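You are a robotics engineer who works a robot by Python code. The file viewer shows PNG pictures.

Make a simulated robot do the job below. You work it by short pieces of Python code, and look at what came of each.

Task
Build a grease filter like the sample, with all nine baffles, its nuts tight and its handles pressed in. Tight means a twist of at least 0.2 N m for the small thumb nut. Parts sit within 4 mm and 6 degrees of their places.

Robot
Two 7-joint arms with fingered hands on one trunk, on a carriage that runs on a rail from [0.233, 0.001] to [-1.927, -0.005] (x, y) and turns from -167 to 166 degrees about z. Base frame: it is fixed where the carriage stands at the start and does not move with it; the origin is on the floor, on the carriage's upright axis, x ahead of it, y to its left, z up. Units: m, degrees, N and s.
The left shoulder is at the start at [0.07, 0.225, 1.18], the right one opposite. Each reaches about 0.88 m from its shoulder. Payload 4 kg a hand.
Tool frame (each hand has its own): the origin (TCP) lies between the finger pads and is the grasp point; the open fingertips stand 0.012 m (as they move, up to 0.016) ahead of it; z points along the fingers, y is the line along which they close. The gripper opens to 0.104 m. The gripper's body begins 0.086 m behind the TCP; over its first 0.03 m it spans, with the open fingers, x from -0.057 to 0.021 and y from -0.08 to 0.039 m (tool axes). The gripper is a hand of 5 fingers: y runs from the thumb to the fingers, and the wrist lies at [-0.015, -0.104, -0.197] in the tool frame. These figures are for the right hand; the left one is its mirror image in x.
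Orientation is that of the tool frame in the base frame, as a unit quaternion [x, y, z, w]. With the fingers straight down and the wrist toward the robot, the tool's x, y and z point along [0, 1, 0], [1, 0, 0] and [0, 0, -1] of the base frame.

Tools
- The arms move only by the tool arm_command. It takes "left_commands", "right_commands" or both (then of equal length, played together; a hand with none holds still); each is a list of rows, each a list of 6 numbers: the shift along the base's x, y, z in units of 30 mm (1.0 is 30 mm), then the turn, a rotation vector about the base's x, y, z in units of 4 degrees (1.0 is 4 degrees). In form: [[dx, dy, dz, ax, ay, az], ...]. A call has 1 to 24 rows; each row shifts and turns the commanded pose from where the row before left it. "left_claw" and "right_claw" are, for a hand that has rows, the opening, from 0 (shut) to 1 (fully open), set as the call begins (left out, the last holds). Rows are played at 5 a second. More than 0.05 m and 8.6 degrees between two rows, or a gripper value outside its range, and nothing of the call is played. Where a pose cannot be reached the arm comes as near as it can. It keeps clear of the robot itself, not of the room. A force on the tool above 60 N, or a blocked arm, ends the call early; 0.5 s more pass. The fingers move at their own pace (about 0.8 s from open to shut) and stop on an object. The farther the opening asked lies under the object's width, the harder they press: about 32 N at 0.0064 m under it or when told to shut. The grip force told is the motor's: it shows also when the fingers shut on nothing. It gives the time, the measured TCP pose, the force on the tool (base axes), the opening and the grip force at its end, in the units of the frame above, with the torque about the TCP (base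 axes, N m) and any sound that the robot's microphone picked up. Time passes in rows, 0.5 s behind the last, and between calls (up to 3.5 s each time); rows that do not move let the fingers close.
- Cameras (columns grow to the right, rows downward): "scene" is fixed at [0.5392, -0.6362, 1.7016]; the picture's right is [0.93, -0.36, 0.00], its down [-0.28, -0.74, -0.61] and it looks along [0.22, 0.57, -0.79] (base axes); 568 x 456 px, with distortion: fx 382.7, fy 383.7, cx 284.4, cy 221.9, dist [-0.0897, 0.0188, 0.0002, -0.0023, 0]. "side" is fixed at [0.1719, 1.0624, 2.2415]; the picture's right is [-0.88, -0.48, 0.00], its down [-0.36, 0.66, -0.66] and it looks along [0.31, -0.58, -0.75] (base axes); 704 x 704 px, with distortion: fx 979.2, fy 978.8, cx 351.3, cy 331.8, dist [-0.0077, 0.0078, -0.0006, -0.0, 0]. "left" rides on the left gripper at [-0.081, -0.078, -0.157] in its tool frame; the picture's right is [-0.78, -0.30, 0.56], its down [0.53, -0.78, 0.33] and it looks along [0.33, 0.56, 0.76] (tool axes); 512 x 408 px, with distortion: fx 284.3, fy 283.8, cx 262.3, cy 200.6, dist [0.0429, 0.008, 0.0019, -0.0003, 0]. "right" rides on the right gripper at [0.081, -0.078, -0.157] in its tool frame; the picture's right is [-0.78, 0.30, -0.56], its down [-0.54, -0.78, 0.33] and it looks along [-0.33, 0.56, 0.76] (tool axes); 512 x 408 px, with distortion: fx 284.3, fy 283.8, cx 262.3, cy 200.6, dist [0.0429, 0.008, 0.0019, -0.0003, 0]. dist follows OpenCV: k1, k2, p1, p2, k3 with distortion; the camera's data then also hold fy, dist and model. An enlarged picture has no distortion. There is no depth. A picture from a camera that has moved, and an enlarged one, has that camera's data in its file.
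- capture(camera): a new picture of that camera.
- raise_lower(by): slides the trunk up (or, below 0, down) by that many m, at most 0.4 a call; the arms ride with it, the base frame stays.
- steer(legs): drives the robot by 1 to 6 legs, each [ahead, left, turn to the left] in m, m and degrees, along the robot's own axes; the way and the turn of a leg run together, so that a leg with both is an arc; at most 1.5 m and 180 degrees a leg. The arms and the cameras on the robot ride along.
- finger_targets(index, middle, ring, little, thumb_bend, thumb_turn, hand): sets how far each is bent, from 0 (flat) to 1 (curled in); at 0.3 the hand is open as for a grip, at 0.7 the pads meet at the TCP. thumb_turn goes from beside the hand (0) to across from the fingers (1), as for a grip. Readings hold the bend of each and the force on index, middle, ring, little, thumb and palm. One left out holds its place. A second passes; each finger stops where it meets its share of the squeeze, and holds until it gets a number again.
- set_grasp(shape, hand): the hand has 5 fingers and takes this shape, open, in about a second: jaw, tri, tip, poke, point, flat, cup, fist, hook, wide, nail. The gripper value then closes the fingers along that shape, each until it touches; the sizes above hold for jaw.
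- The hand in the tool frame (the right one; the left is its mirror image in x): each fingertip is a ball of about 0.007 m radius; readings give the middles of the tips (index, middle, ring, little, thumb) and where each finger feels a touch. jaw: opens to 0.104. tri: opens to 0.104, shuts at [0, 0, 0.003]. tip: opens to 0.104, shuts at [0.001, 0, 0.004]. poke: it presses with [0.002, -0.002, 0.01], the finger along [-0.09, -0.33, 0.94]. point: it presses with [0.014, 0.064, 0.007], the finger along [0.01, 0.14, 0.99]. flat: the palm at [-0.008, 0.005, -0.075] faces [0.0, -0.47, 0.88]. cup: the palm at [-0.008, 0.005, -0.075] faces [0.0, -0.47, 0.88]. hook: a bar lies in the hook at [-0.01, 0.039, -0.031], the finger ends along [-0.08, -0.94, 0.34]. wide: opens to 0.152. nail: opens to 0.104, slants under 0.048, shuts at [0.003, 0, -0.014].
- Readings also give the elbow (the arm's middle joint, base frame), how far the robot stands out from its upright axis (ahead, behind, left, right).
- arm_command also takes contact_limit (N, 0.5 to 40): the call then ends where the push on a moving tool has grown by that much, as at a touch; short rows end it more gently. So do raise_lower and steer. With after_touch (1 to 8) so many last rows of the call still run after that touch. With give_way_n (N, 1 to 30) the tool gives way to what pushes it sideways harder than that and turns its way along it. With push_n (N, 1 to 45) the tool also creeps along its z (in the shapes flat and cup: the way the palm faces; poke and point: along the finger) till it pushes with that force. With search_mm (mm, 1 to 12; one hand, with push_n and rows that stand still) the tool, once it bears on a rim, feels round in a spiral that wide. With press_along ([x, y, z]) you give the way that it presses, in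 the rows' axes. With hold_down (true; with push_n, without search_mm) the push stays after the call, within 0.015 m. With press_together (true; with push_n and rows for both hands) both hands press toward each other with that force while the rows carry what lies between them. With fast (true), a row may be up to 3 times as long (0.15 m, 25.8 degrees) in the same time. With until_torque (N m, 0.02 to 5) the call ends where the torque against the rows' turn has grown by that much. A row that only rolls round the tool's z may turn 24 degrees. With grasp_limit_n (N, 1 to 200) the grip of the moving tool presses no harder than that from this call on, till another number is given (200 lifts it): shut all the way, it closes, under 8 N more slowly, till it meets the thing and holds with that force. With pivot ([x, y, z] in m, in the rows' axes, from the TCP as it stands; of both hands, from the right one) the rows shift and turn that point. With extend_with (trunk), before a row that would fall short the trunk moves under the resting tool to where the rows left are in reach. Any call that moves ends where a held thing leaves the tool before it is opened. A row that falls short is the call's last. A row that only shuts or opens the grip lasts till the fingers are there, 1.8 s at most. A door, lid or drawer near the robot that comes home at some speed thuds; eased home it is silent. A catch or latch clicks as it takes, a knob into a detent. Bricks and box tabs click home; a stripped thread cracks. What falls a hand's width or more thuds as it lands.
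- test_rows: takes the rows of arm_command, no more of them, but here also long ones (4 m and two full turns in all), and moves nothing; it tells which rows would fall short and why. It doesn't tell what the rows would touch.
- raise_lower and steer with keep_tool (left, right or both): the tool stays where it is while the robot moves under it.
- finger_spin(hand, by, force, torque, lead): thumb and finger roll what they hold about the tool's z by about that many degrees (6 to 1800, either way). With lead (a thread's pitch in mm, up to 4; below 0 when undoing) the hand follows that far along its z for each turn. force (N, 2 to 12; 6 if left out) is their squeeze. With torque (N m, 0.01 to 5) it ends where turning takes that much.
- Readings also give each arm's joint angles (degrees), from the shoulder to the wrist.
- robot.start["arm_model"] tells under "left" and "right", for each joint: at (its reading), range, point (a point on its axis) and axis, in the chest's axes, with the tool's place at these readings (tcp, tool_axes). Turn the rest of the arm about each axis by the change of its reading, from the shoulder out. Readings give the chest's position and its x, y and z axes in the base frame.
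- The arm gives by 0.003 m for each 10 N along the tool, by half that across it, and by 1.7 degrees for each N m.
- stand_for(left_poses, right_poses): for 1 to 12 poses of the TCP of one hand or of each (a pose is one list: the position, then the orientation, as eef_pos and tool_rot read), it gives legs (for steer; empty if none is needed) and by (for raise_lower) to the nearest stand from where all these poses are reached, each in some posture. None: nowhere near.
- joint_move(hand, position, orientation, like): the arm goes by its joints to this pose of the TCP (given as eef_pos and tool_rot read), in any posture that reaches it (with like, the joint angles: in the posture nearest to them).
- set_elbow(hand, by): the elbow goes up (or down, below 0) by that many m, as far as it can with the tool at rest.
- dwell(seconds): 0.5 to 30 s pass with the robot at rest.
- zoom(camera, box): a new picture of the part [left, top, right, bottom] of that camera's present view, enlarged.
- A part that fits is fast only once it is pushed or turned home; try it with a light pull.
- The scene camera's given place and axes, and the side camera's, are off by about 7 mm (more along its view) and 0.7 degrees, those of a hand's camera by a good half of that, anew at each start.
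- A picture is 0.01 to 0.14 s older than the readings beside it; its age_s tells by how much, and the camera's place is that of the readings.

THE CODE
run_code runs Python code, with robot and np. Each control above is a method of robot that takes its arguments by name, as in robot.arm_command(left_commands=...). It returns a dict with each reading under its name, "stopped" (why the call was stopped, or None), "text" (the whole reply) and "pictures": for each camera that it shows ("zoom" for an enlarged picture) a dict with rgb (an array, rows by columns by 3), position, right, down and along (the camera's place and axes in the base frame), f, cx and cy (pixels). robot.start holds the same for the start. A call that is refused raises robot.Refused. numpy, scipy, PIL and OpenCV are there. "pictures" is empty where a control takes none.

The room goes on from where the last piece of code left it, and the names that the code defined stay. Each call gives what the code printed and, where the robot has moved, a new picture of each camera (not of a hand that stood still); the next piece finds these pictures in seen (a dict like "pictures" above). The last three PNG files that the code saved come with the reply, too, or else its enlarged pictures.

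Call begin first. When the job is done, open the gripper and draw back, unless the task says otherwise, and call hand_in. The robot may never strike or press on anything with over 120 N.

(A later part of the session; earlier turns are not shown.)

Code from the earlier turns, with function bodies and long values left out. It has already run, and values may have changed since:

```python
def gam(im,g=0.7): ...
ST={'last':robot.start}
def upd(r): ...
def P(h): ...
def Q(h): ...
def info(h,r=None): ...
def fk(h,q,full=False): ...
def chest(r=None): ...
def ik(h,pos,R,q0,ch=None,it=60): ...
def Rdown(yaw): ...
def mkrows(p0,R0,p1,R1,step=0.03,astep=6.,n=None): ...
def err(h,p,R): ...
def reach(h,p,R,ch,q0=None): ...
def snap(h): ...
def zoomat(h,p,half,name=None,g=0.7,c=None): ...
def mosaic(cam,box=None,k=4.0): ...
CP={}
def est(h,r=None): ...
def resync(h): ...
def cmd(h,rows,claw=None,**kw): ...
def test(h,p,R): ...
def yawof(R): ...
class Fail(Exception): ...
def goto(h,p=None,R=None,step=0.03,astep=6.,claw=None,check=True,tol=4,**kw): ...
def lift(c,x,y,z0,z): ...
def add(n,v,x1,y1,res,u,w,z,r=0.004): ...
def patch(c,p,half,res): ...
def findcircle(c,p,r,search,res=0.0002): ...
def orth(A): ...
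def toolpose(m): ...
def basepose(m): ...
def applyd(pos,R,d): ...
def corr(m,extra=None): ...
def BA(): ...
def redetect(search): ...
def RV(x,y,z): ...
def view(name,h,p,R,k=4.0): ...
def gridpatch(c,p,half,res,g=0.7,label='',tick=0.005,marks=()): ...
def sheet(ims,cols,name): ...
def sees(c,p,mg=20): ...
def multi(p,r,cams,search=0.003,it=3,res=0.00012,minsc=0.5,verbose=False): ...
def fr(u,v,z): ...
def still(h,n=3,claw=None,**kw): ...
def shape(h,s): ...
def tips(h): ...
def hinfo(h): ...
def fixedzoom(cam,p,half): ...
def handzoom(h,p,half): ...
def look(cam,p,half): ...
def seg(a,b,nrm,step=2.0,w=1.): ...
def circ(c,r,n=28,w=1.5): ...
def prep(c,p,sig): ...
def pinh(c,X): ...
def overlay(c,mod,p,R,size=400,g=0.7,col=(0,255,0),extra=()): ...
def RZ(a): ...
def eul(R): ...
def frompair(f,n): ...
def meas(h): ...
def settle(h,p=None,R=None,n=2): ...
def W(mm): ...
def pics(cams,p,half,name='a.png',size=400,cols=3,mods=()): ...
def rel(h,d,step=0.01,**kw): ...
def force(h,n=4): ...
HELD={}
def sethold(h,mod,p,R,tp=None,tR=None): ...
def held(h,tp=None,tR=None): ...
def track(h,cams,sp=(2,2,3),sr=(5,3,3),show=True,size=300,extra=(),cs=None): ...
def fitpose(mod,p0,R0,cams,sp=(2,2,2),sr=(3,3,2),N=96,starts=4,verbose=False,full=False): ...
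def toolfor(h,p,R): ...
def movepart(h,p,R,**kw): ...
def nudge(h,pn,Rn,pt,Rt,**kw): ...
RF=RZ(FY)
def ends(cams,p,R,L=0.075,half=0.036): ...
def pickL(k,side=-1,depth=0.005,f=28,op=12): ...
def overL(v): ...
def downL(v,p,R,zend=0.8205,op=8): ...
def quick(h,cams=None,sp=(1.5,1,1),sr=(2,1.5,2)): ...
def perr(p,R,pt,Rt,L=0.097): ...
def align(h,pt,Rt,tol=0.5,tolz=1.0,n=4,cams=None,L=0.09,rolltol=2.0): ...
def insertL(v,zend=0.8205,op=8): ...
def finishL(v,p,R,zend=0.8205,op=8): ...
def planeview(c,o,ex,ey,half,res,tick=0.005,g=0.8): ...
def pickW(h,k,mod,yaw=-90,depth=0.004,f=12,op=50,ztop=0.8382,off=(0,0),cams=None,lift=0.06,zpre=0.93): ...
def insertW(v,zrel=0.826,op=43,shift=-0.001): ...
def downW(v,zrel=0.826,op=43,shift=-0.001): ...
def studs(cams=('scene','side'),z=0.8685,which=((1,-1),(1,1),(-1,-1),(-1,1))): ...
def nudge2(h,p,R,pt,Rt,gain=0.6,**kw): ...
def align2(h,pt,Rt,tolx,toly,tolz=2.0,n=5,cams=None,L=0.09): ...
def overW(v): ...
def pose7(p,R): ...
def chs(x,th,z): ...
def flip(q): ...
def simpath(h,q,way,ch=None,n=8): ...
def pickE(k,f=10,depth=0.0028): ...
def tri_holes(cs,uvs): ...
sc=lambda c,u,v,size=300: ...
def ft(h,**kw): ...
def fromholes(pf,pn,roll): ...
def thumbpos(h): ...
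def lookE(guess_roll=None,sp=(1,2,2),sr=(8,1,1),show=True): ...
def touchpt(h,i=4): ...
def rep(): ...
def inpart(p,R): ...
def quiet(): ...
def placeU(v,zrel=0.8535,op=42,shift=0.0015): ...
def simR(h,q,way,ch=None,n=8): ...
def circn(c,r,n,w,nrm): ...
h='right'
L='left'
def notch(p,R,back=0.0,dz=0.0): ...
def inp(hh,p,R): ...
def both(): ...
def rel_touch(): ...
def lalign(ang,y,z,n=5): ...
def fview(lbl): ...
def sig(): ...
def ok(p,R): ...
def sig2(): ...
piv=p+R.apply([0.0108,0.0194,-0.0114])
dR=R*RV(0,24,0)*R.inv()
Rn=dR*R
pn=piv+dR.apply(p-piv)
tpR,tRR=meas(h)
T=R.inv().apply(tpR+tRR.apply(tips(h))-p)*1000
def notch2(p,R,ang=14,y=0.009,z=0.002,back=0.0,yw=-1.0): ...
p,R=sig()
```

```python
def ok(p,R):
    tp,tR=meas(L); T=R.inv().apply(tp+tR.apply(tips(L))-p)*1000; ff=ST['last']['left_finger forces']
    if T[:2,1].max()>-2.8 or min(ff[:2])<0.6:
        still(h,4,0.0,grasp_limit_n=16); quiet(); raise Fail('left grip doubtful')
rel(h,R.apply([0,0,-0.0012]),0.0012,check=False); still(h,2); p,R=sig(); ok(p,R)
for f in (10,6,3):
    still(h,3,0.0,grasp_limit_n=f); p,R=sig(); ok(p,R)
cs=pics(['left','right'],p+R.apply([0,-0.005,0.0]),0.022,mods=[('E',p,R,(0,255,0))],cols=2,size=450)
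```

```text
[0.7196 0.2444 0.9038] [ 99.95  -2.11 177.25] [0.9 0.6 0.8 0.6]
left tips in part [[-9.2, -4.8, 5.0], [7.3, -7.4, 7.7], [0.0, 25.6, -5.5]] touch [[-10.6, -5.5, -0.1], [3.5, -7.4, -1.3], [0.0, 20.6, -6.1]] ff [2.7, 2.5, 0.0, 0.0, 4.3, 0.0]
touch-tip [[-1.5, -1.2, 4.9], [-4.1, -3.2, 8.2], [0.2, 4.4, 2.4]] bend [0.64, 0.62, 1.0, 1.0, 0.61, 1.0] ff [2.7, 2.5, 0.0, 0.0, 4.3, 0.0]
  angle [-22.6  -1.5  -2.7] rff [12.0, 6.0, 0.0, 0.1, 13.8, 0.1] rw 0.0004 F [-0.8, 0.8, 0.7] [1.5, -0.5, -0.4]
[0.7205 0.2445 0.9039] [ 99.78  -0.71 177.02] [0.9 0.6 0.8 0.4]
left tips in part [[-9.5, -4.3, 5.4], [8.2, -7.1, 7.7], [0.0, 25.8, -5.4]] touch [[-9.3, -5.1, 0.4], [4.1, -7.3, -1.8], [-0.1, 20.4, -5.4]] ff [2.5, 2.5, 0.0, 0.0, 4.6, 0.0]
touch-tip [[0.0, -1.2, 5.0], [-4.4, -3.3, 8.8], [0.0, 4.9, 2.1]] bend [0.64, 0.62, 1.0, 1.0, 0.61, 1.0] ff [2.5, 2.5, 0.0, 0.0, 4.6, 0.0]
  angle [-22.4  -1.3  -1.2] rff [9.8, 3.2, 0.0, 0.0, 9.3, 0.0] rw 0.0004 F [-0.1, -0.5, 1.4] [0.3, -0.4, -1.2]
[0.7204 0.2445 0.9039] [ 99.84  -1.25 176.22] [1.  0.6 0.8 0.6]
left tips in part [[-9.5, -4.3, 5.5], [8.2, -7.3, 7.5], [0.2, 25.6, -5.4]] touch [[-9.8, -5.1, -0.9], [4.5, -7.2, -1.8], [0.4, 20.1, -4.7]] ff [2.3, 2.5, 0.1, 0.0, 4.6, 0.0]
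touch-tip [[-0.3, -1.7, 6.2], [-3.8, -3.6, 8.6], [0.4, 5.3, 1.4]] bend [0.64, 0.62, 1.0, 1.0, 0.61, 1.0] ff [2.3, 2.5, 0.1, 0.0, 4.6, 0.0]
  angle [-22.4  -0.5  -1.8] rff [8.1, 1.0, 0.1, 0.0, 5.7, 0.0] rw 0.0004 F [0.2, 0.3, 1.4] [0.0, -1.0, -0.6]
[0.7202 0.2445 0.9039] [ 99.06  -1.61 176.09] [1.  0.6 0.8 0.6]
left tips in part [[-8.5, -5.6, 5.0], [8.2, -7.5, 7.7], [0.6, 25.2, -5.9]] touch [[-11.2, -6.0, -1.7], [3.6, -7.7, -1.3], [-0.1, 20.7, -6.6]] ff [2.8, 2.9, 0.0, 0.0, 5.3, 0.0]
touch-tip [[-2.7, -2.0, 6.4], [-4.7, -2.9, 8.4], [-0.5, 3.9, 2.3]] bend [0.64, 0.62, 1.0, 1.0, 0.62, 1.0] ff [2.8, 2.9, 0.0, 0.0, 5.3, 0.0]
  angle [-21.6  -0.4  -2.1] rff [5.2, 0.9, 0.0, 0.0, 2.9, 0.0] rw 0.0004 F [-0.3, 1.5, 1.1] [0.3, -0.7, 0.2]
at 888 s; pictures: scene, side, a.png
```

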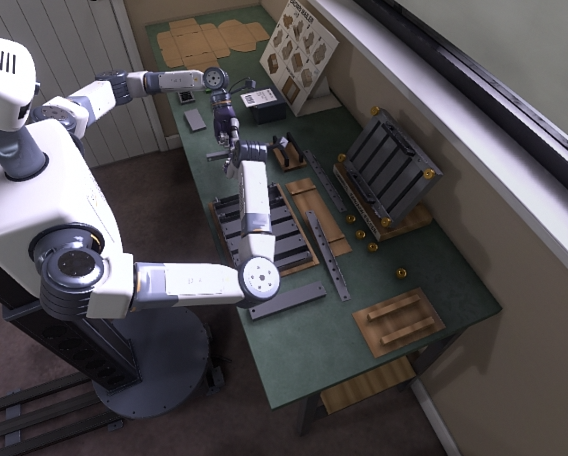

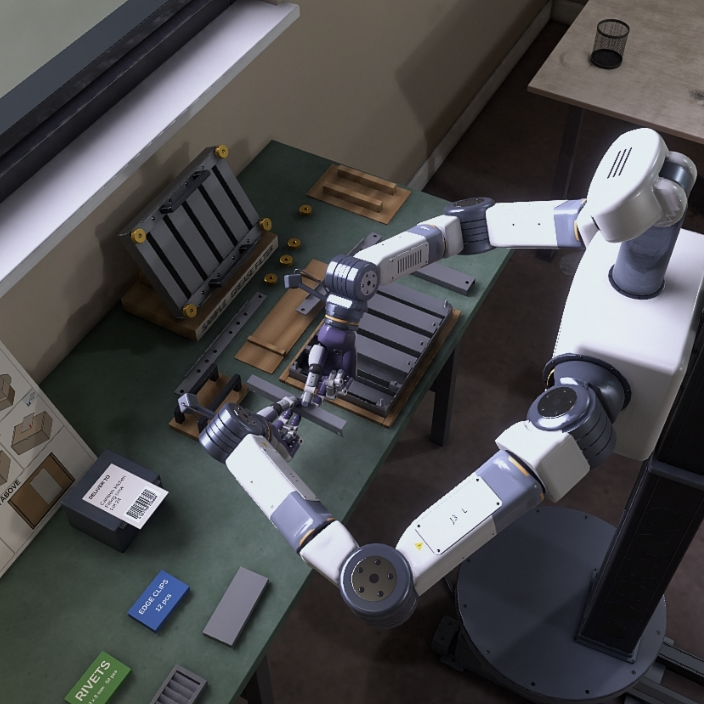

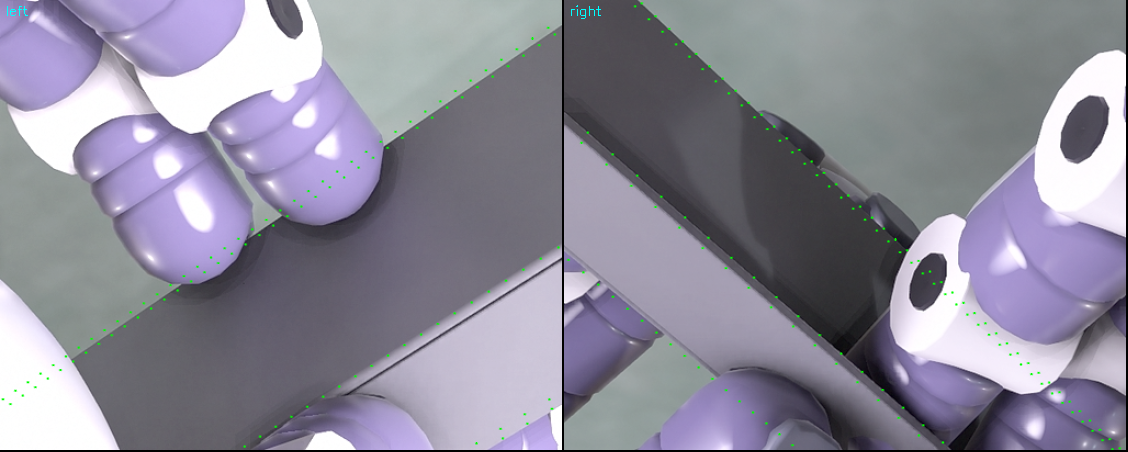

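```python
still(h,3,0.0,grasp_limit_n=1.5); p,R=sig(); ok(p,R)
def sig2():
    p,R,q=quick(h,['right','side','left'],sp=(2,3,3),sr=(5,3,5)); tp,tR=meas(L); r=ST['last']
    T=R.inv().apply(tp+tR.apply(tips(L))-p)*1000; a=np.degrees((R.inv()*tR*Rdown(-90).inv()).as_rotvec())
    print(r['time'],T[[0,1,4]].round(1).tolist(),'ang',a.round(1),'ff',r['left_finger forces'],'w',r['left_gripper_width'],'rff',r['right_finger forces'],'off',(tR.inv().apply(p-tp)*1000).round(1),q.round(1)); return p,R
still(h,2,W(4)); p,R=sig2(); ok(p,R)
for i in range(7):
    still(h,4); p,R=sig2(); ok(p,R)
rel_touch()
cs=pics(['left','right'],p+R.apply([0,-0.005,0.0]),0.022,mods=[('E',p,R,(0,255,0))],cols=2,size=450)
```

```text
[0.7201 0.2445 0.9039] [ 99.3   -1.66 175.89] [1.  0.6 0.8 0.6]
left tips in part [[-8.5, -5.5, 5.0], [8.2, -7.4, 7.6], [0.6, 25.2, -6.1]] touch [[-10.3, -6.2, -1.1], [4.5, -7.0, -1.4], [0.3, 20.3, -5.0]] ff [2.7, 3.0, 0.0, 0.1, 5.4, 0.0]
touch-tip [[-1.8, -1.6, 5.9], [-3.8, -3.6, 8.2], [-0.1, 5.0, 0.8]] bend [0.64, 0.62, 1.0, 1.0, 0.62, 1.0] ff [2.7, 3.0, 0.0, 0.1, 5.4, 0.0]
  angle [-21.9  -0.2  -2.1] rff [4.7, 0.7, 0.0, 0.1, 1.8, 0.0] rw 0.0004 F [-0.8, 1.0, 0.8] [0.5, -1.4, -0.4]
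890.1 [[-8.5, -4.4, 4.8], [8.6, -7.2, 7.0], [-0.8, 26.0, -5.6]] ang [-23.4  -1.1   0.1] ff [3.4, 2.5, 0.0, 0.0, 4.3, 0.0] w 0.0208 rff [0.3, 0.1, 0.0, 0.1, 0.1, 0.0] off [ 0.6 10.1  7.2] [1.  0.6 0.7 0.7]
891.0 [[-8.7, -4.8, 5.4], [8.7, -6.8, 7.0], [-0.8, 26.3, -5.9]] ang [-23.9  -1.3   0.3] ff [3.4, 2.8, 0.1, 0.1, 4.3, 0.0] w 0.0209 rff [0.9, 0.1, 0.0, 0.0, 0.0, 0.0] off [ 0.6 10.4  7.3] [1.  0.6 0.7 0.6]
892.0 [[-8.4, -4.7, 5.6], [9.0, -6.7, 7.3], [-0.8, 25.4, -5.4]] ang [-24.   -1.3   0.4] ff [3.4, 3.0, 0.0, 0.0, 4.6, 0.1] w 0.0209 rff [1.0, 0.2, 0.1, 0.0, 0.1, 0.0] off [ 0.2 10.4  7.5] [1.  0.6 0.7 0.5]
892.9 [[-8.3, -4.0, 4.4], [8.7, -6.9, 7.1], [-1.0, 25.7, -6.4]] ang [-23.6  -1.4   0.3] ff [3.4, 2.8, 0.0, 0.0, 4.3, 0.1] w 0.0209 rff [0.2, 0.1, 0.0, 0.0, 0.1, 0.0] off [ 0.5 10.3  7.3] [1.  0.6 0.7 0.5]
894.1 [[-8.5, -4.0, 4.4], [8.6, -6.8, 7.0], [-1.2, 25.8, -6.4]] ang [-23.6  -1.5   0.4] ff [3.2, 2.8, 0.0, 0.0, 4.4, 0.0] w 0.0209 rff [0.2, 0.1, 0.0, 0.0, 0.0, 0.0] off [ 0.6 10.4  7.3] [0.9 0.6 0.7 0.6]
895.0 [[-8.3, -3.9, 4.5], [8.8, -6.7, 7.1], [0.1, 25.6, -5.6]] ang [-23.9  -1.3   0.5] ff [3.3, 3.0, 0.0, 0.0, 4.5, 0.1] w 0.0209 rff [1.0, 0.1, 0.1, 0.0, 0.0, 0.0] off [ 0.4 10.5  7.3] [1.  0.6 0.7 0.6]
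895.9 [[-8.7, -5.2, 6.2], [8.8, -6.5, 7.3], [-0.0, 25.8, -5.5]] ang [-24.1  -1.4   0.6] ff [3.3, 3.2, 0.0, 0.0, 4.5, 0.0] w 0.0209 rff [1.0, 0.1, 0.0, 0.1, 0.0, 0.1] off [ 0.4 10.6  7.6] [1.  0.6 0.7 0.6]
896.8 [[-8.4, -3.7, 5.5], [8.7, -6.7, 7.1], [-1.0, 26.3, -5.6]] ang [-23.6  -1.5   0.4] ff [3.2, 2.7, 0.0, 0.1, 4.5, 0.1] w 0.0209 rff [0.2, 0.1, 0.0, 0.0, 0.0, 0.1] off [ 0.5 10.5  7.4] [1.  0.6 0.7 0.6]
touch-tip [[-2.8, 0.7, 7.3], [-3.3, -2.8, 8.1], [0.4, 5.2, 3.8]] bend [0.63, 0.61, 1.0, 1.0, 0.62, 1.0] ff [3.2, 2.7, 0.0, 0.1, 4.5, 0.1]
at 897 s; pictures: scene, side, a.png
```

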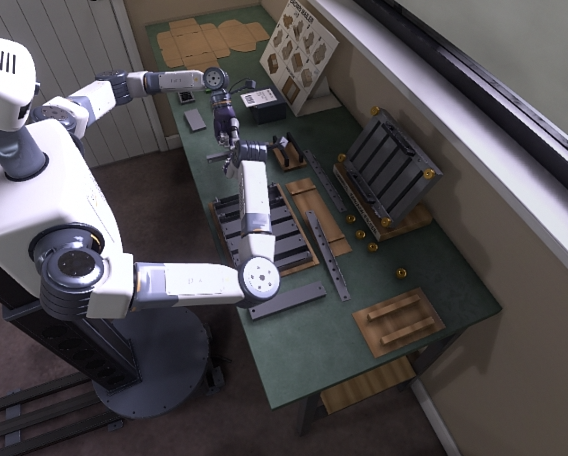

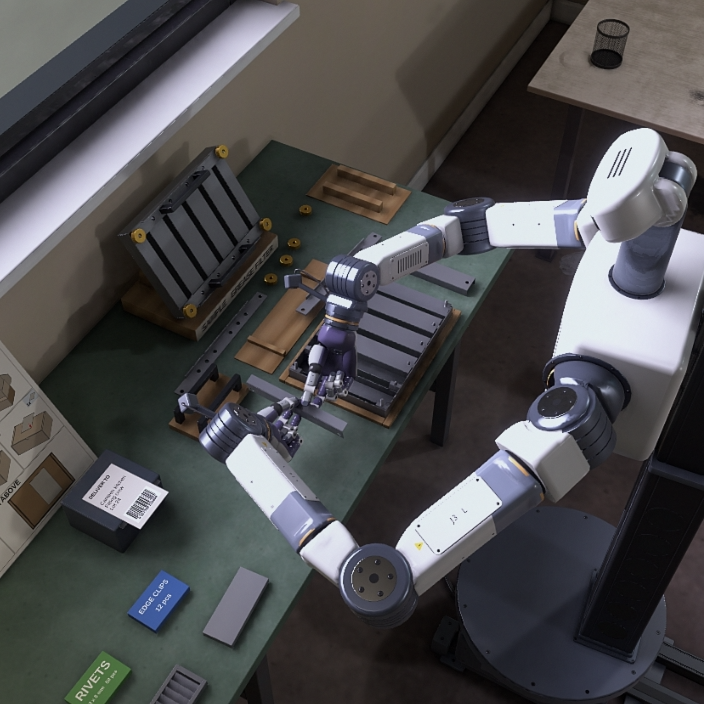

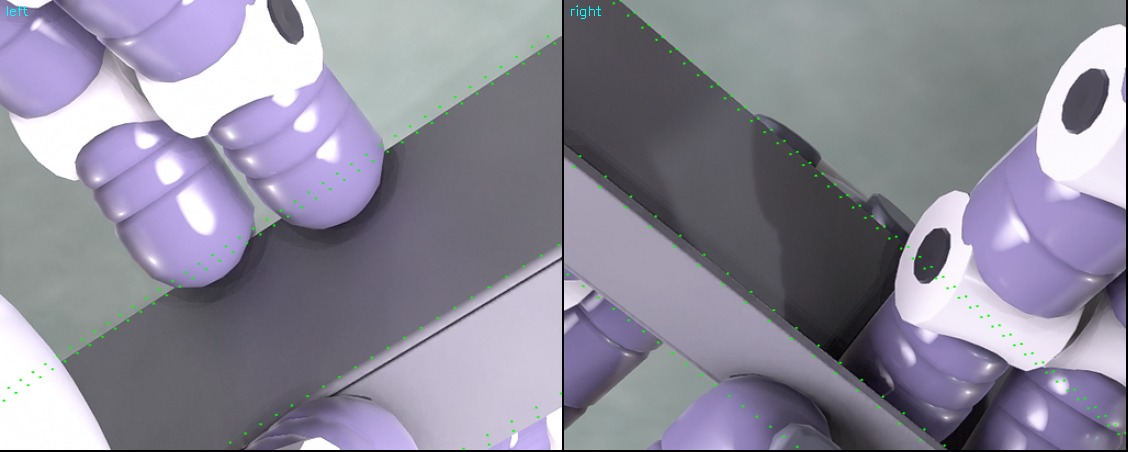

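```python
sethold(L,'E',p,R)
rel(h,R.apply([0,0,-0.0025]),0.0013,check=False); sethold(h,'E',p,R)
for i in range(4):
    still(h,4); p,R=sig2(); ok(p,R)
rel_touch(); inp(h,p,R)
cs=pics(['left','right'],p+R.apply([0,-0.005,0.0]),0.022,mods=[('E',p,R,(0,255,0))],cols=2,size=450)
```

```text
898.5 [[-8.4, -3.4, 6.0], [8.7, -6.5, 7.6], [-0.9, 26.6, -5.2]] ang [-23.7  -1.2   0.3] ff [3.1, 2.9, 0.0, 0.0, 4.3, 0.1] w 0.0209 rff [0.1, 0.2, 0.0, 0.0, 0.0, 0.1] off [ 0.5 10.5  7.9] [1.  0.5 0.7 0.8]
899.4 [[-8.5, -3.3, 6.1], [8.6, -6.4, 7.6], [-1.1, 26.6, -5.1]] ang [-23.6  -1.2   0.4] ff [3.1, 2.9, 0.1, 0.0, 4.4, 0.0] w 0.0209 rff [0.2, 0.2, 0.0, 0.0, 0.0, 0.0] off [ 0.6 10.5  8. ] [1.1 0.5 0.7 0.8]
900.3 [[-8.5, -3.4, 6.1], [8.6, -6.5, 7.6], [-1.1, 26.6, -5.1]] ang [-23.6  -1.2   0.3] ff [3.0, 2.9, 0.1, 0.1, 4.4, 0.0] w 0.0209 rff [0.1, 0.3, 0.0, 0.0, 0.0, 0.1] off [ 0.6 10.5  8. ] [1.1 0.5 0.7 0.8]
901.2 [[-8.5, -3.3, 6.1], [8.6, -6.5, 7.6], [-1.1, 26.6, -5.1]] ang [-23.6  -1.2   0.3] ff [3.1, 2.9, 0.0, 0.0, 4.4, 0.0] w 0.0209 rff [0.1, 0.1, 0.0, 0.0, 0.0, 0.0] off [ 0.6 10.5  8. ] [1.  0.5 0.7 0.8]
touch-tip [[-3.1, -0.1, 7.2], [-3.2, -2.8, 8.6], [0.2, 5.9, 3.5]] bend [0.63, 0.61, 1.0, 1.0, 0.62, 1.0] ff [3.1, 2.9, 0.0, 0.0, 4.4, 0.0]
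right tips in part [[10.8, 10.6, -11.5], [25.5, 10.7, -14.3], [19.2, 31.1, -15.0]] touch [None, None, None] ff [0.1, 0.1, 0.0, 0.0, 0.0, 0.0]
at 901 s; pictures: scene, side, a.png
```

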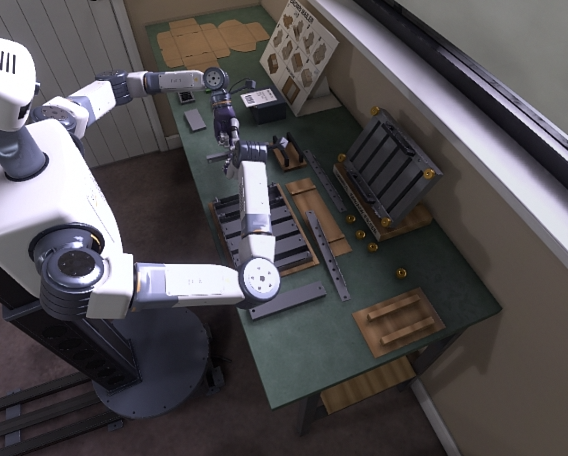

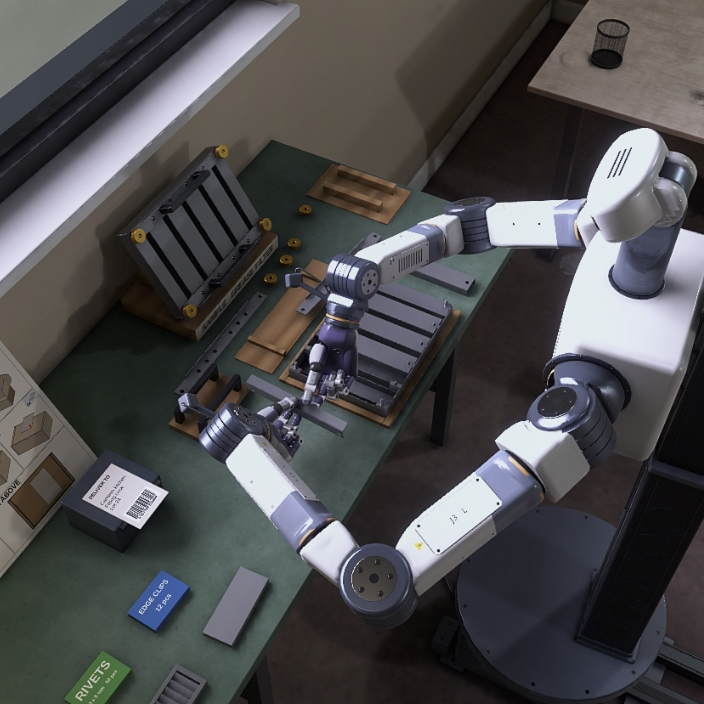

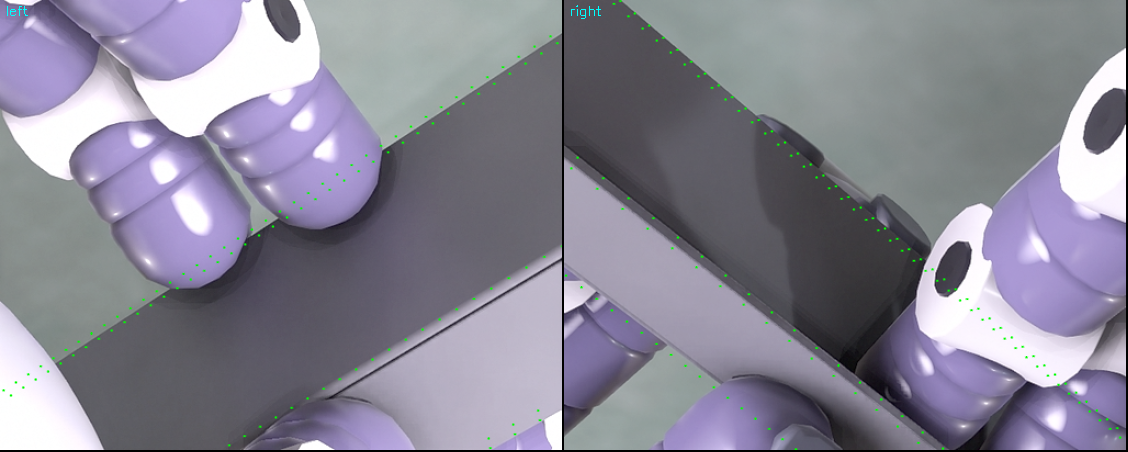

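```python
sethold(L,'E',p,R)
still(h,2,W(12)); rel(h,R.apply([0,0,-0.025]),0.008)
goto(h,[0.69,0.10,0.96],RZ(15)*RV(65,0,0)*Rdown(-90),step=0.03,astep=5)
goto(h,[0.69,-0.15,0.96],RV(20,0,0)*Rdown(-55),step=0.04,astep=7)
goto(h,[0.70,-0.33,0.96],Rdown(0),step=0.04,astep=8)
rel_touch()
RE=RV(-5,0,0)*RF*RZ(180)
def sigL(cams=('left','side','scene')):
    p,R,q=quick(L,list(cams),sp=(1.5,1.5,1.5),sr=(3,2,2)); tp,tR=meas(L); r=ST['last']
    T=R.inv().apply(tp+tR.apply(tips(L))-p)*1000; a=np.degrees((R.inv()*tR*Rdown(-90).inv()).as_rotvec())
    print(r['time'],p,T[[0,1,4]].round(1).tolist(),'ang',a.round(1),'ff',r['left_finger forces'],'off',(tR.inv().apply(p-tp)*1000).round(1),q.round(1)); return p,R
movepart(L,[0.715,0.245,0.895],RV(-55,0,0)*RZ(180),step=0.008,astep=3.5); p,R=sigL()
movepart(L,[0.705,0.225,0.872],RE,step=0.008,astep=3.5); still(L,2); p,R=sigL(); info(L); rel_touch()
print(test(L,*toolfor(L,fr(0,0.135,0.895),RE))['text'][:200]); print(test(L,*toolfor(L,fr(0,0.135,0.855),RE))['text'][:200])
cs=pics(['left'],p+R.apply([0,0.004,0.0]),0.028,mods=[('E',p,R,(0,255,0))],cols=1,size=450)
```

```text
touch-tip [[-3.0, 0.0, 6.9], [-2.0, -2.7, 8.0], [0.1, 5.6, 1.9]] bend [0.63, 0.61, 1.0, 1.0, 0.62, 1.0] ff [3.2, 2.9, 0.1, 0.1, 4.2, 0.0]
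912.4 [0.7149 0.2486 0.8977] [[-11.1, -5.7, 1.1], [6.0, -9.0, 2.2], [-3.8, 26.0, -3.4]] ang [-11.4  -1.8   0.5] ff [3.3, 2.6, 0.0, 0.0, 4.0, 0.0] off [ 3.3 10.2  3.9] [0.2 0.5 0.4 0.7 0.7]
915.6 [0.7093 0.2281 0.8655] [[-8.5, -2.5, 7.9], [8.6, -5.2, 9.7], [-1.7, 27.9, -2.2]] ang [-21.9  -2.8   1.6] ff [3.0, 2.6, 0.1, 0.1, 4.2, 0.0] off [ 0.5 10.9 10.4] [0.7 0.6 0.1 0.7 0.6]
left t 915.6 pos [0.7095 0.2156 0.8746] F [0.1, -0.1, 0.5] T [0.0, 0.02, -0.02] w 0.0209 gf 6.3 J [93.6, 22.8, -108.1, 99.3, -102.2, 114.4, -20.1] stop None
touch-tip [[-2.3, -0.2, 7.9], [-2.7, -2.3, 8.3], [0.1, 5.8, 1.2]] bend [0.63, 0.61, 1.0, 1.0, 0.62, 1.0] ff [3.0, 2.6, 0.1, 0.1, 4.2, 0.0]
every row is in reach
left fingertips at the last pose, as now bent (base frame): [[0.711, 0.133, 0.901], [0.694, 0.135, 0.903], [0.682, 0.092, 0.964], [0.67, 0.09, 0.968], [0.703, 0.101, 0.894]]
every row is in reach
left fingertips at the last pose, as now bent (base frame): [[0.711, 0.133, 0.861], [0.694, 0.135, 0.862], [0.682, 0.092, 0.923], [0.67, 0.09, 0.927], [0.703, 0.101, 0.854]]
at 916 s; pictures: scene, right, left, side, a.png
```

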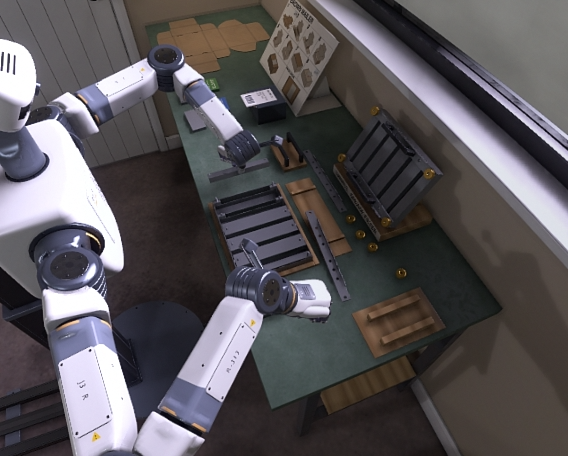

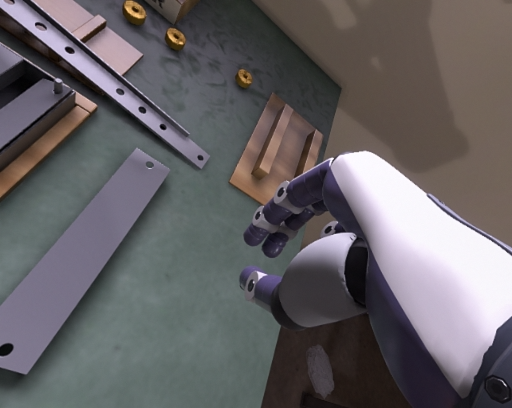

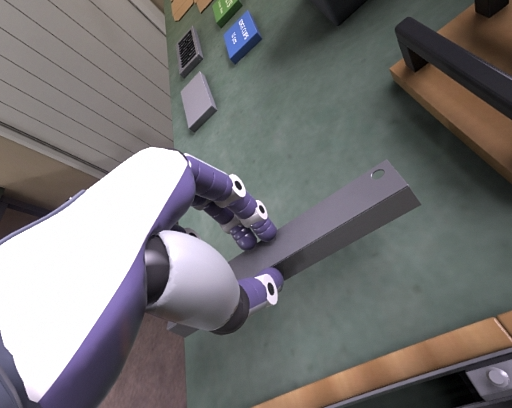

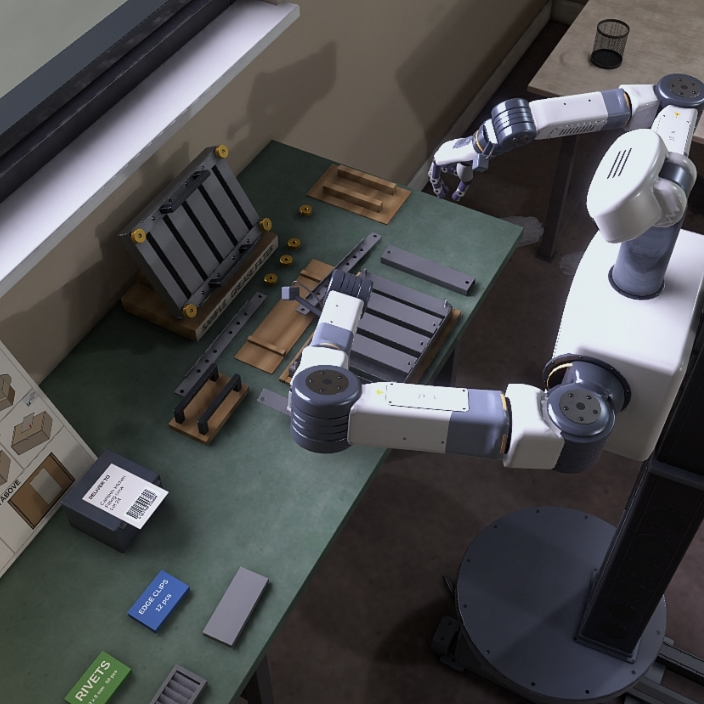

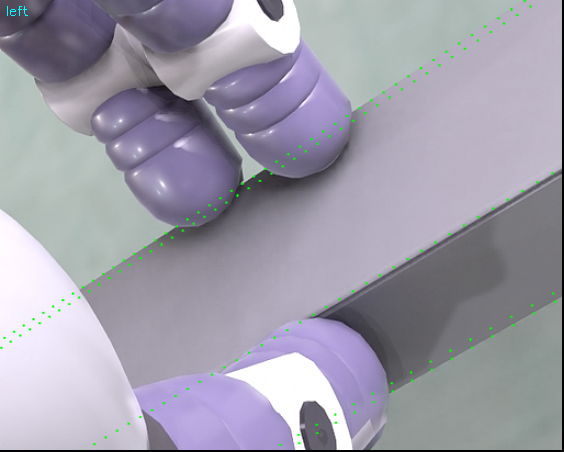

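```python
G0=('E',np.array([0.0006,0.0105,0.008]),(RV(-23.6,-1.2,0.3)*Rdown(-90)).inv())
HELD[L]=G0
p,R,cs=track(L,['left','scene','side'],sp=(1,1,1),sr=(2,1.5,1.5),size=330); p,R=sigL(); print(eul(R))
```

```text
fit d [-0.07 -1.4  -2.1  -1.74  1.36 -1.65] sc [941, 942, 942, 941] q [('le', 0.73), ('sc', 0.7), ('sc', 0.66), ('si', 0.6), ('si', 0.13)]
  part at [0.7093 0.2282 0.8654] [ 15.56   1.58 179.15]
915.6 [0.7093 0.2281 0.8654] [[-8.5, -2.4, 7.9], [8.6, -5.1, 9.8], [-1.7, 28.0, -2.2]] ang [-21.9  -2.9   1.6] ff [3.0, 2.6, 0.1, 0.1, 4.2, 0.0] off [ 0.5 10.9 10.5] [0.7 0.6 0.1 0.7 0.7]
[ 15.63   1.56 179.16]
at 916 s; pictures: a.png
```

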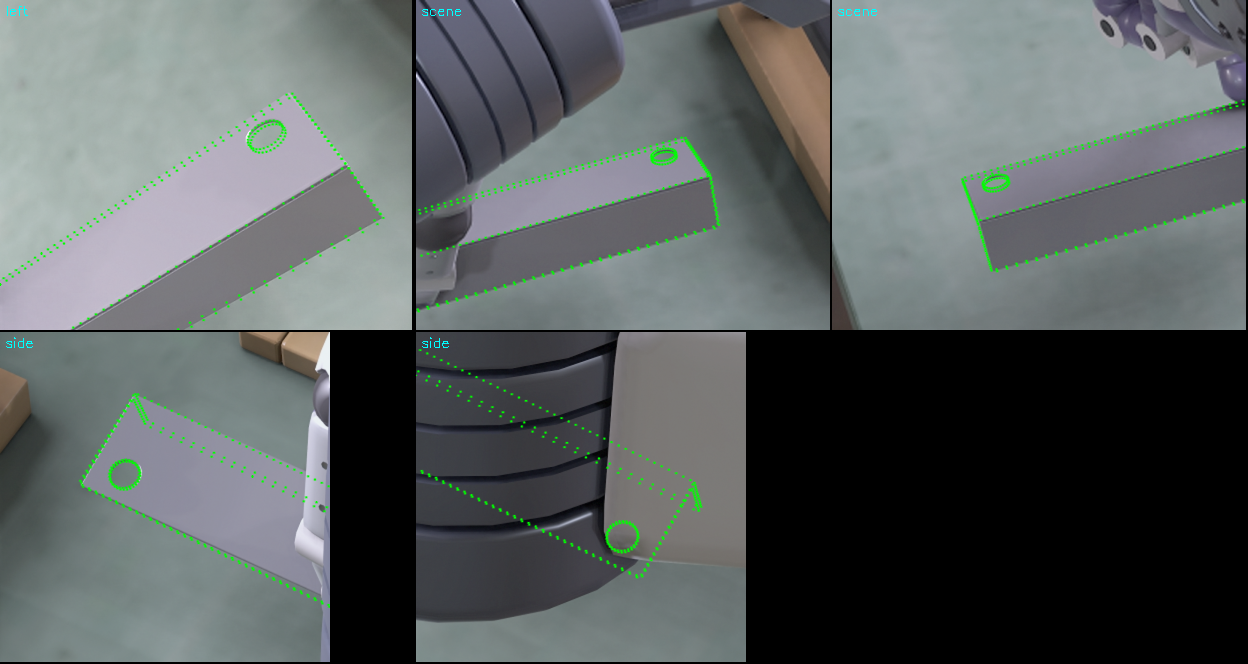

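```python
RE=RV(-8,0,0)*RF*RZ(180)
movepart(L,[0.703,0.19,0.893],RE,step=0.008,astep=2); movepart(L,fr(0,0.135,0.893),RE,step=0.008,astep=2); movepart(L,fr(0,0.135,0.878),RE,step=0.005); still(L,3); info(L); rel_touch()
p,R,cs=track(L,['left','scene','side'],sp=(1.5,1.5,1.5),sr=(2,1.5,1.5),size=330); print(perr(p,R,fr(0,0.135,0.878),RE,0.088).round(1)); studs(which=((1,1),(-1,1)))
```

```text
left t 921.2 pos [0.7021 0.1163 0.8831] F [-0.6, -0.3, 1.0] T [0.01, 0.02, -0.02] w 0.0209 gf 6.7 J [102.6, -1.4, -120.5, 86.2, -83.0, 110.9, -13.8] stop None
touch-tip [[-3.7, -1.4, 8.2], [-2.0, -2.3, 8.6], [-0.4, 6.3, 2.2]] bend [0.63, 0.61, 1.0, 1.0, 0.62, 1.0] ff [2.9, 2.7, 0.0, 0.1, 4.3, 0.1]
  fit d [-0.1   2.28  2.29 -0.18 -1.05  1.09] sc [1111, 1110, 1109, 1111] q [('le', 0.9), ('sc', 0.12), ('sc', 0.64), ('si', 0.9), ('si', 1.02)]
  part at [0.702  0.1274 0.878 ] [   8.08   -0.54 -179.02]
[[ 1.2  1.6 -0.8]
 [ 1.2 -1.   0.8]]
(1, 1) 
(-1, 1)
at 921 s; pictures: scene, left, side, a.png
```

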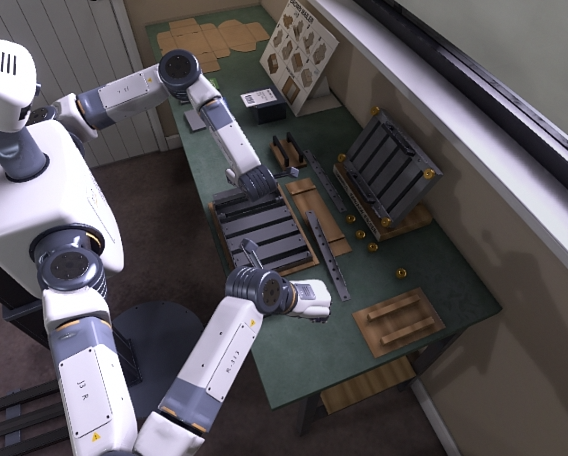

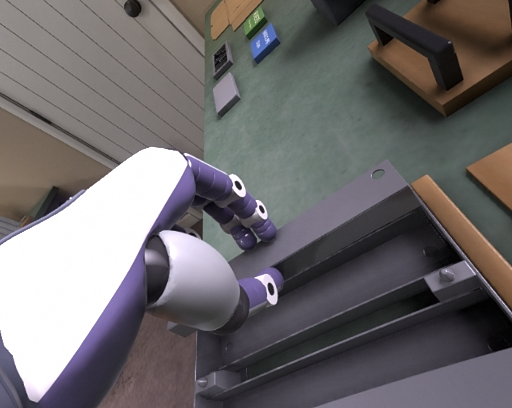

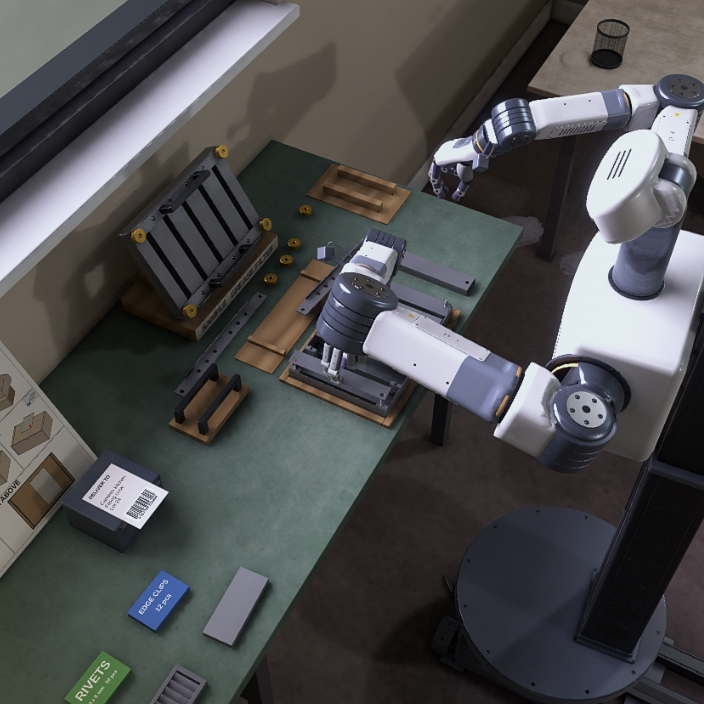

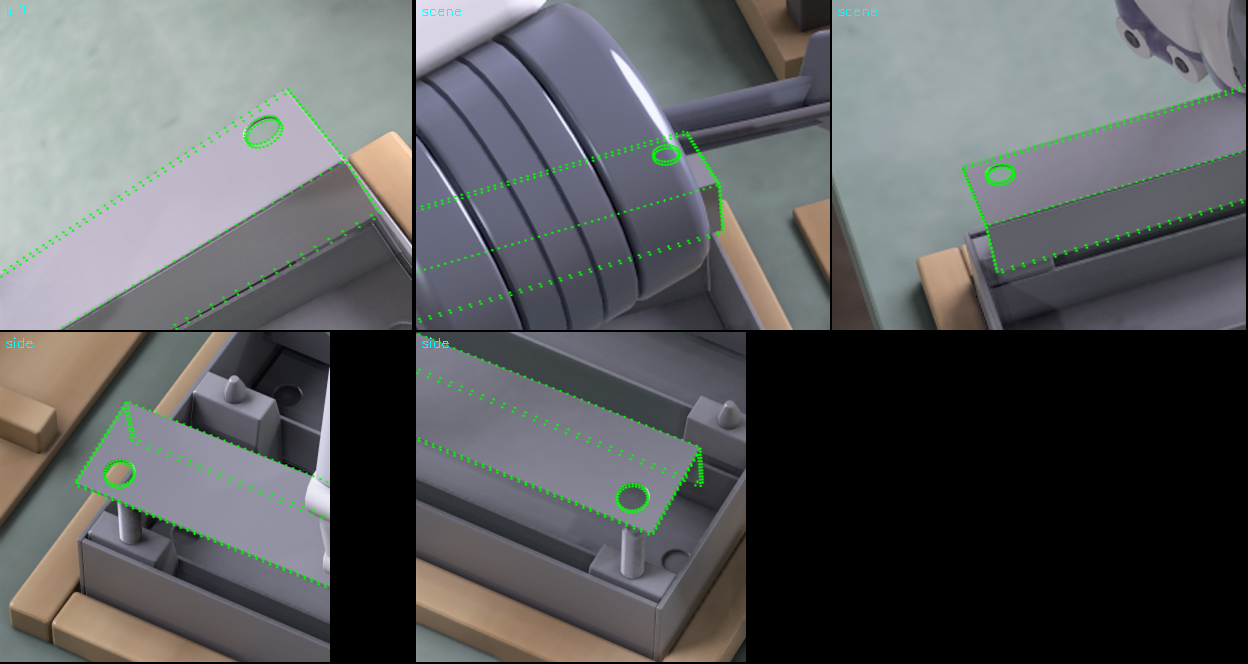

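```python
cams=['left','side','scene']
def alignE(pt,tolx,toly,tolz,n=6):
    for i in range(n):
        p,R,q=quick(L,cams); e=perr(p,R,pt,RE,0.088); print('  align z%.4f'%pt[2],e.round(1).tolist(),'roll %.1f'%eul(R)[0],q.round(1),ST['last']['left_finger forces'])
        if (np.abs(e).max(0)<[tolx,toly,tolz]).all(): return p,R
        if i<n-1: nudge2(L,p,R,pt,RE,1.0 if np.abs(e).max()>3 else 0.75,astep=1.5,step=0.004); still(L,2)
    quiet(); raise Fail('unsteady')
p,R=alignE(fr(0,0.135,0.8725),0.5,0.55,1.2)
r=nudge2(L,p,R,fr(0,0.135,0.8645),RE,step=0.0015,contact_limit=1.5); still(L,2); info(L); rel_touch()
p,R,cs=track(L,cams,sp=(1,1,1.5),sr=(2,1.5,1),size=330); print(perr(p,R,fr(0,0.135,0.8645),RE,0.088).round(1))
```

```text
align z0.8725 [[1.2, 1.6, 4.7], [1.2, -1.0, 6.3]] roll 8.2 [0.9 0.9 1.  0.1 0.6] [2.9, 2.7, 0.0, 0.1, 4.3, 0.1]
  align z0.8725 [[-0.4, 1.0, -0.3], [-0.4, -0.6, 0.8]] roll 7.9 [0.9 1.1 0.9 0.2 0.6] [2.8, 2.5, 0.0, 0.0, 4.2, 0.0]
  align z0.8725 [[0.1, -0.8, -0.1], [0.1, -0.4, -0.5]] roll 7.8 [0.9 1.  0.9 0.2 0.7] [2.9, 2.6, 0.1, 0.0, 4.2, 0.0]
  align z0.8725 [[0.0, 0.2, 0.7], [0.0, 0.3, 0.5]] roll 7.8 [0.7 1.  1.  0.3 0.6] [2.8, 2.5, 0.0, 0.0, 4.2, 0.0]
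left t 926.8 pos [0.7025 0.1162 0.8707] F [0.2, 1.3, -0.2] T [0.0, 0.02, 0.04] w 0.0209 gf 6.4 J [101.4, -1.6, -121.3, 86.7, -84.5, 109.5, -13.2] stop None
touch-tip [[-3.1, -0.8, 7.4], [-1.5, -3.3, 7.8], [0.6, 5.5, 2.3]] bend [0.63, 0.61, 1.0, 1.0, 0.62, 1.0] ff [3.0, 2.7, 0.1, 0.0, 4.2, 0.2]
  fit d [ 0.15 -0.08 -0.24  0.19  0.09  0.03] sc [1046, 1046, 1046, 1046] q [('le', 0.71), ('si', 0.86), ('si', 0.91), ('sc', 0.22), ('sc', 0.58)]
  part at [0.7013 0.1275 0.8648] [   7.99    0.13 -179.82]
[[0.5 0.5 0.5]
 [0.5 0.4 0. ]]
at 927 s; pictures: scene, left, side, a.png
```

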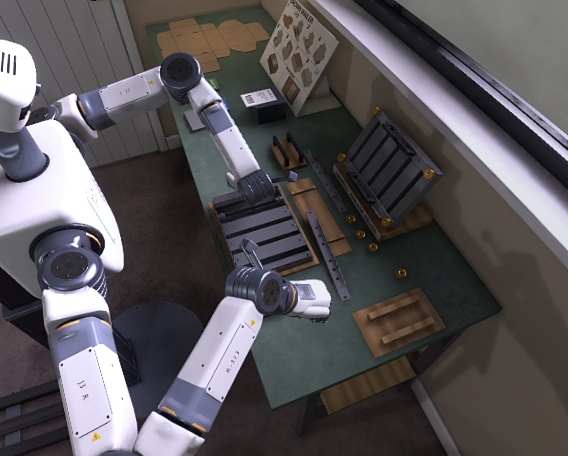

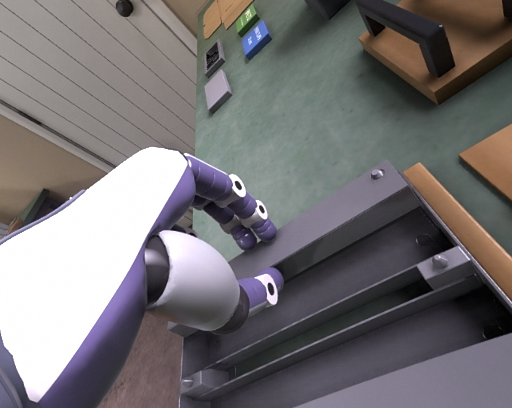

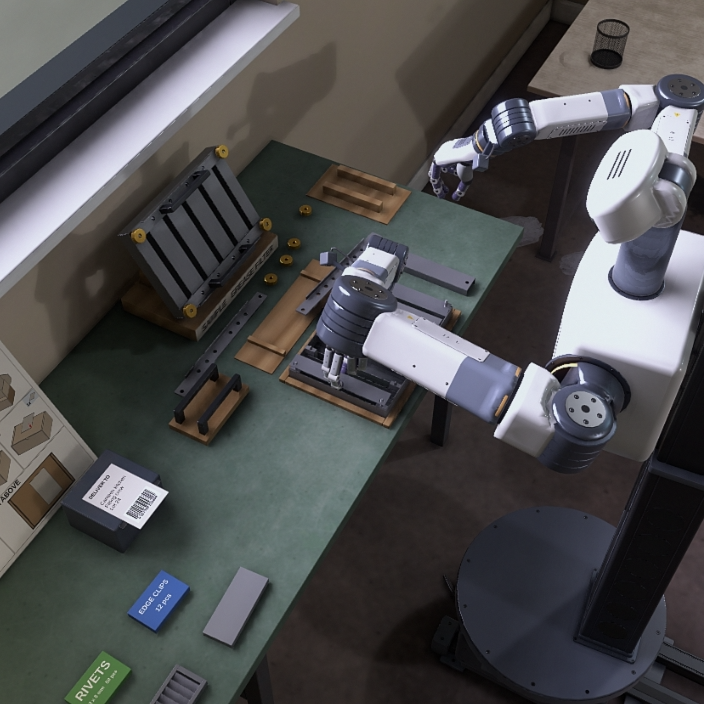

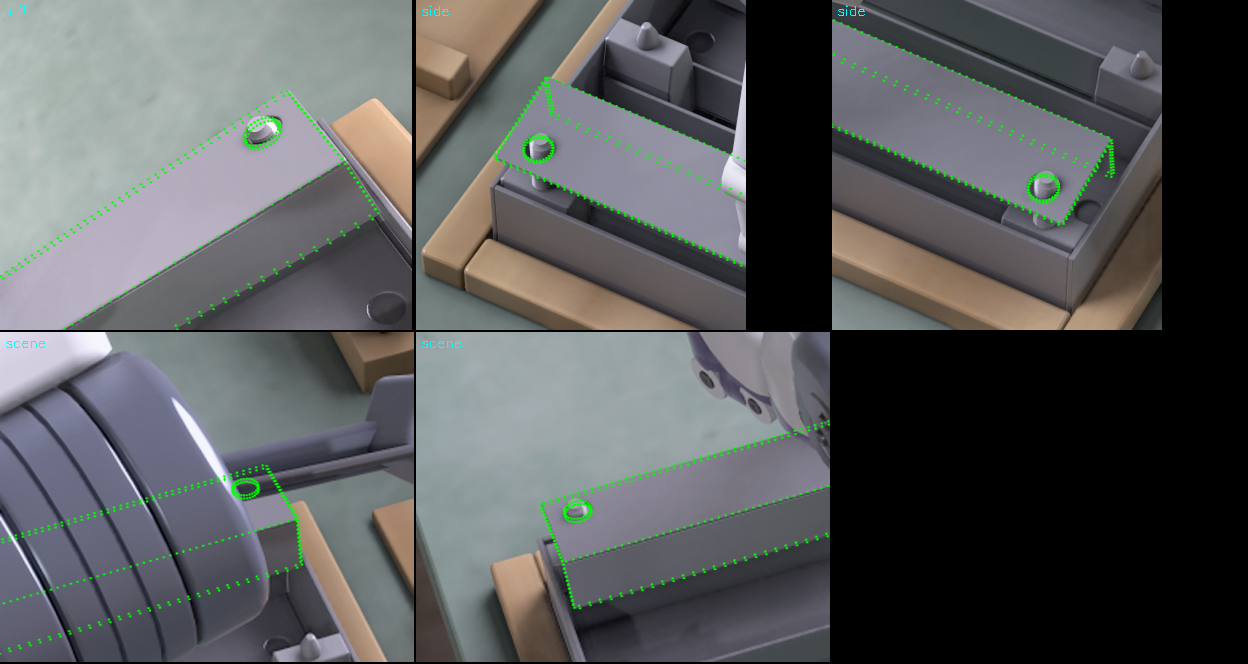

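```python
r=nudge2(L,p,R,fr(0,0.135,0.8555),RE,step=0.0015,contact_limit=1.5); still(L,1); info(L)
p,R,q=quick(L,cams); print(perr(p,R,fr(0,0.135,0.8515),RE,0.088).round(1),eul(R))
still(L,6,W(32)); hinfo(L); info(L)
r=rel(L,[0,0,0.02],0.004,contact_limit=2); rel(L,[0,0,0.05],0.015)
goto(L,[0.70,0.25,0.96],RV(-10,0,0)*Rdown(90),step=0.025,astep=4)
p0=fr(0,0.135,0.8525); cs=ends(['side','scene','left'],p0,RE)
res=[fitpose('E',p0,RV(a,0,0)*RF*RZ(180),cs,(1,1,1.5),(6,1,1),full=True) for a in (0,12,25)]; p,R,q=max(res,key=lambda a:a[2].sum()); print((p-p0)*1000,eul(R),q.round(1))
sheet([overlay(c,'E',p,R,300) for c in cs],3,'a.png')
```

```text
left t 928.7 pos [0.7016 0.1156 0.861 ] F [0.4, -0.8, 0.4] T [-0.01, -0.03, 0.03] w 0.0209 gf 6.6 J [99.4, -1.4, -120.8, 86.1, -86.3, 110.0, -12.9] stop None
[[0.4 0.2 3.6]
 [0.4 0.3 3.6]] [   8.51   -0.01 -179.9 ]
tri w 0.0321 gf 0.2 bend [0.57, 0.57, 0.95, 0.96, 0.58, 1.0] ff [0.0, 0.1, 0.0, 0.0, 0.1, 0.0] tips [[-8.1, 23.5, 4.0], [8.7, 23.8, 3.6], [25.0, -6.6, -55.3], [36.3, -8.1, -62.1], [-0.3, -25.0, 2.4]]
left t 930.7 pos [0.7016 0.1156 0.8613] F [-0.1, 0.0, 0.0] T [-0.04, 0.03, -0.01] w 0.0321 gf 0.2 J [99.4, -1.4, -120.7, 86.1, -86.2, 110.1, -12.9] stop None
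[ 0.666  -0.4062 -0.4366] [ -19.35    0.03 -179.9 ] [0.2 0.1 0.7 0.7 1.3]
at 935 s; pictures: scene, left, side, a.png
```

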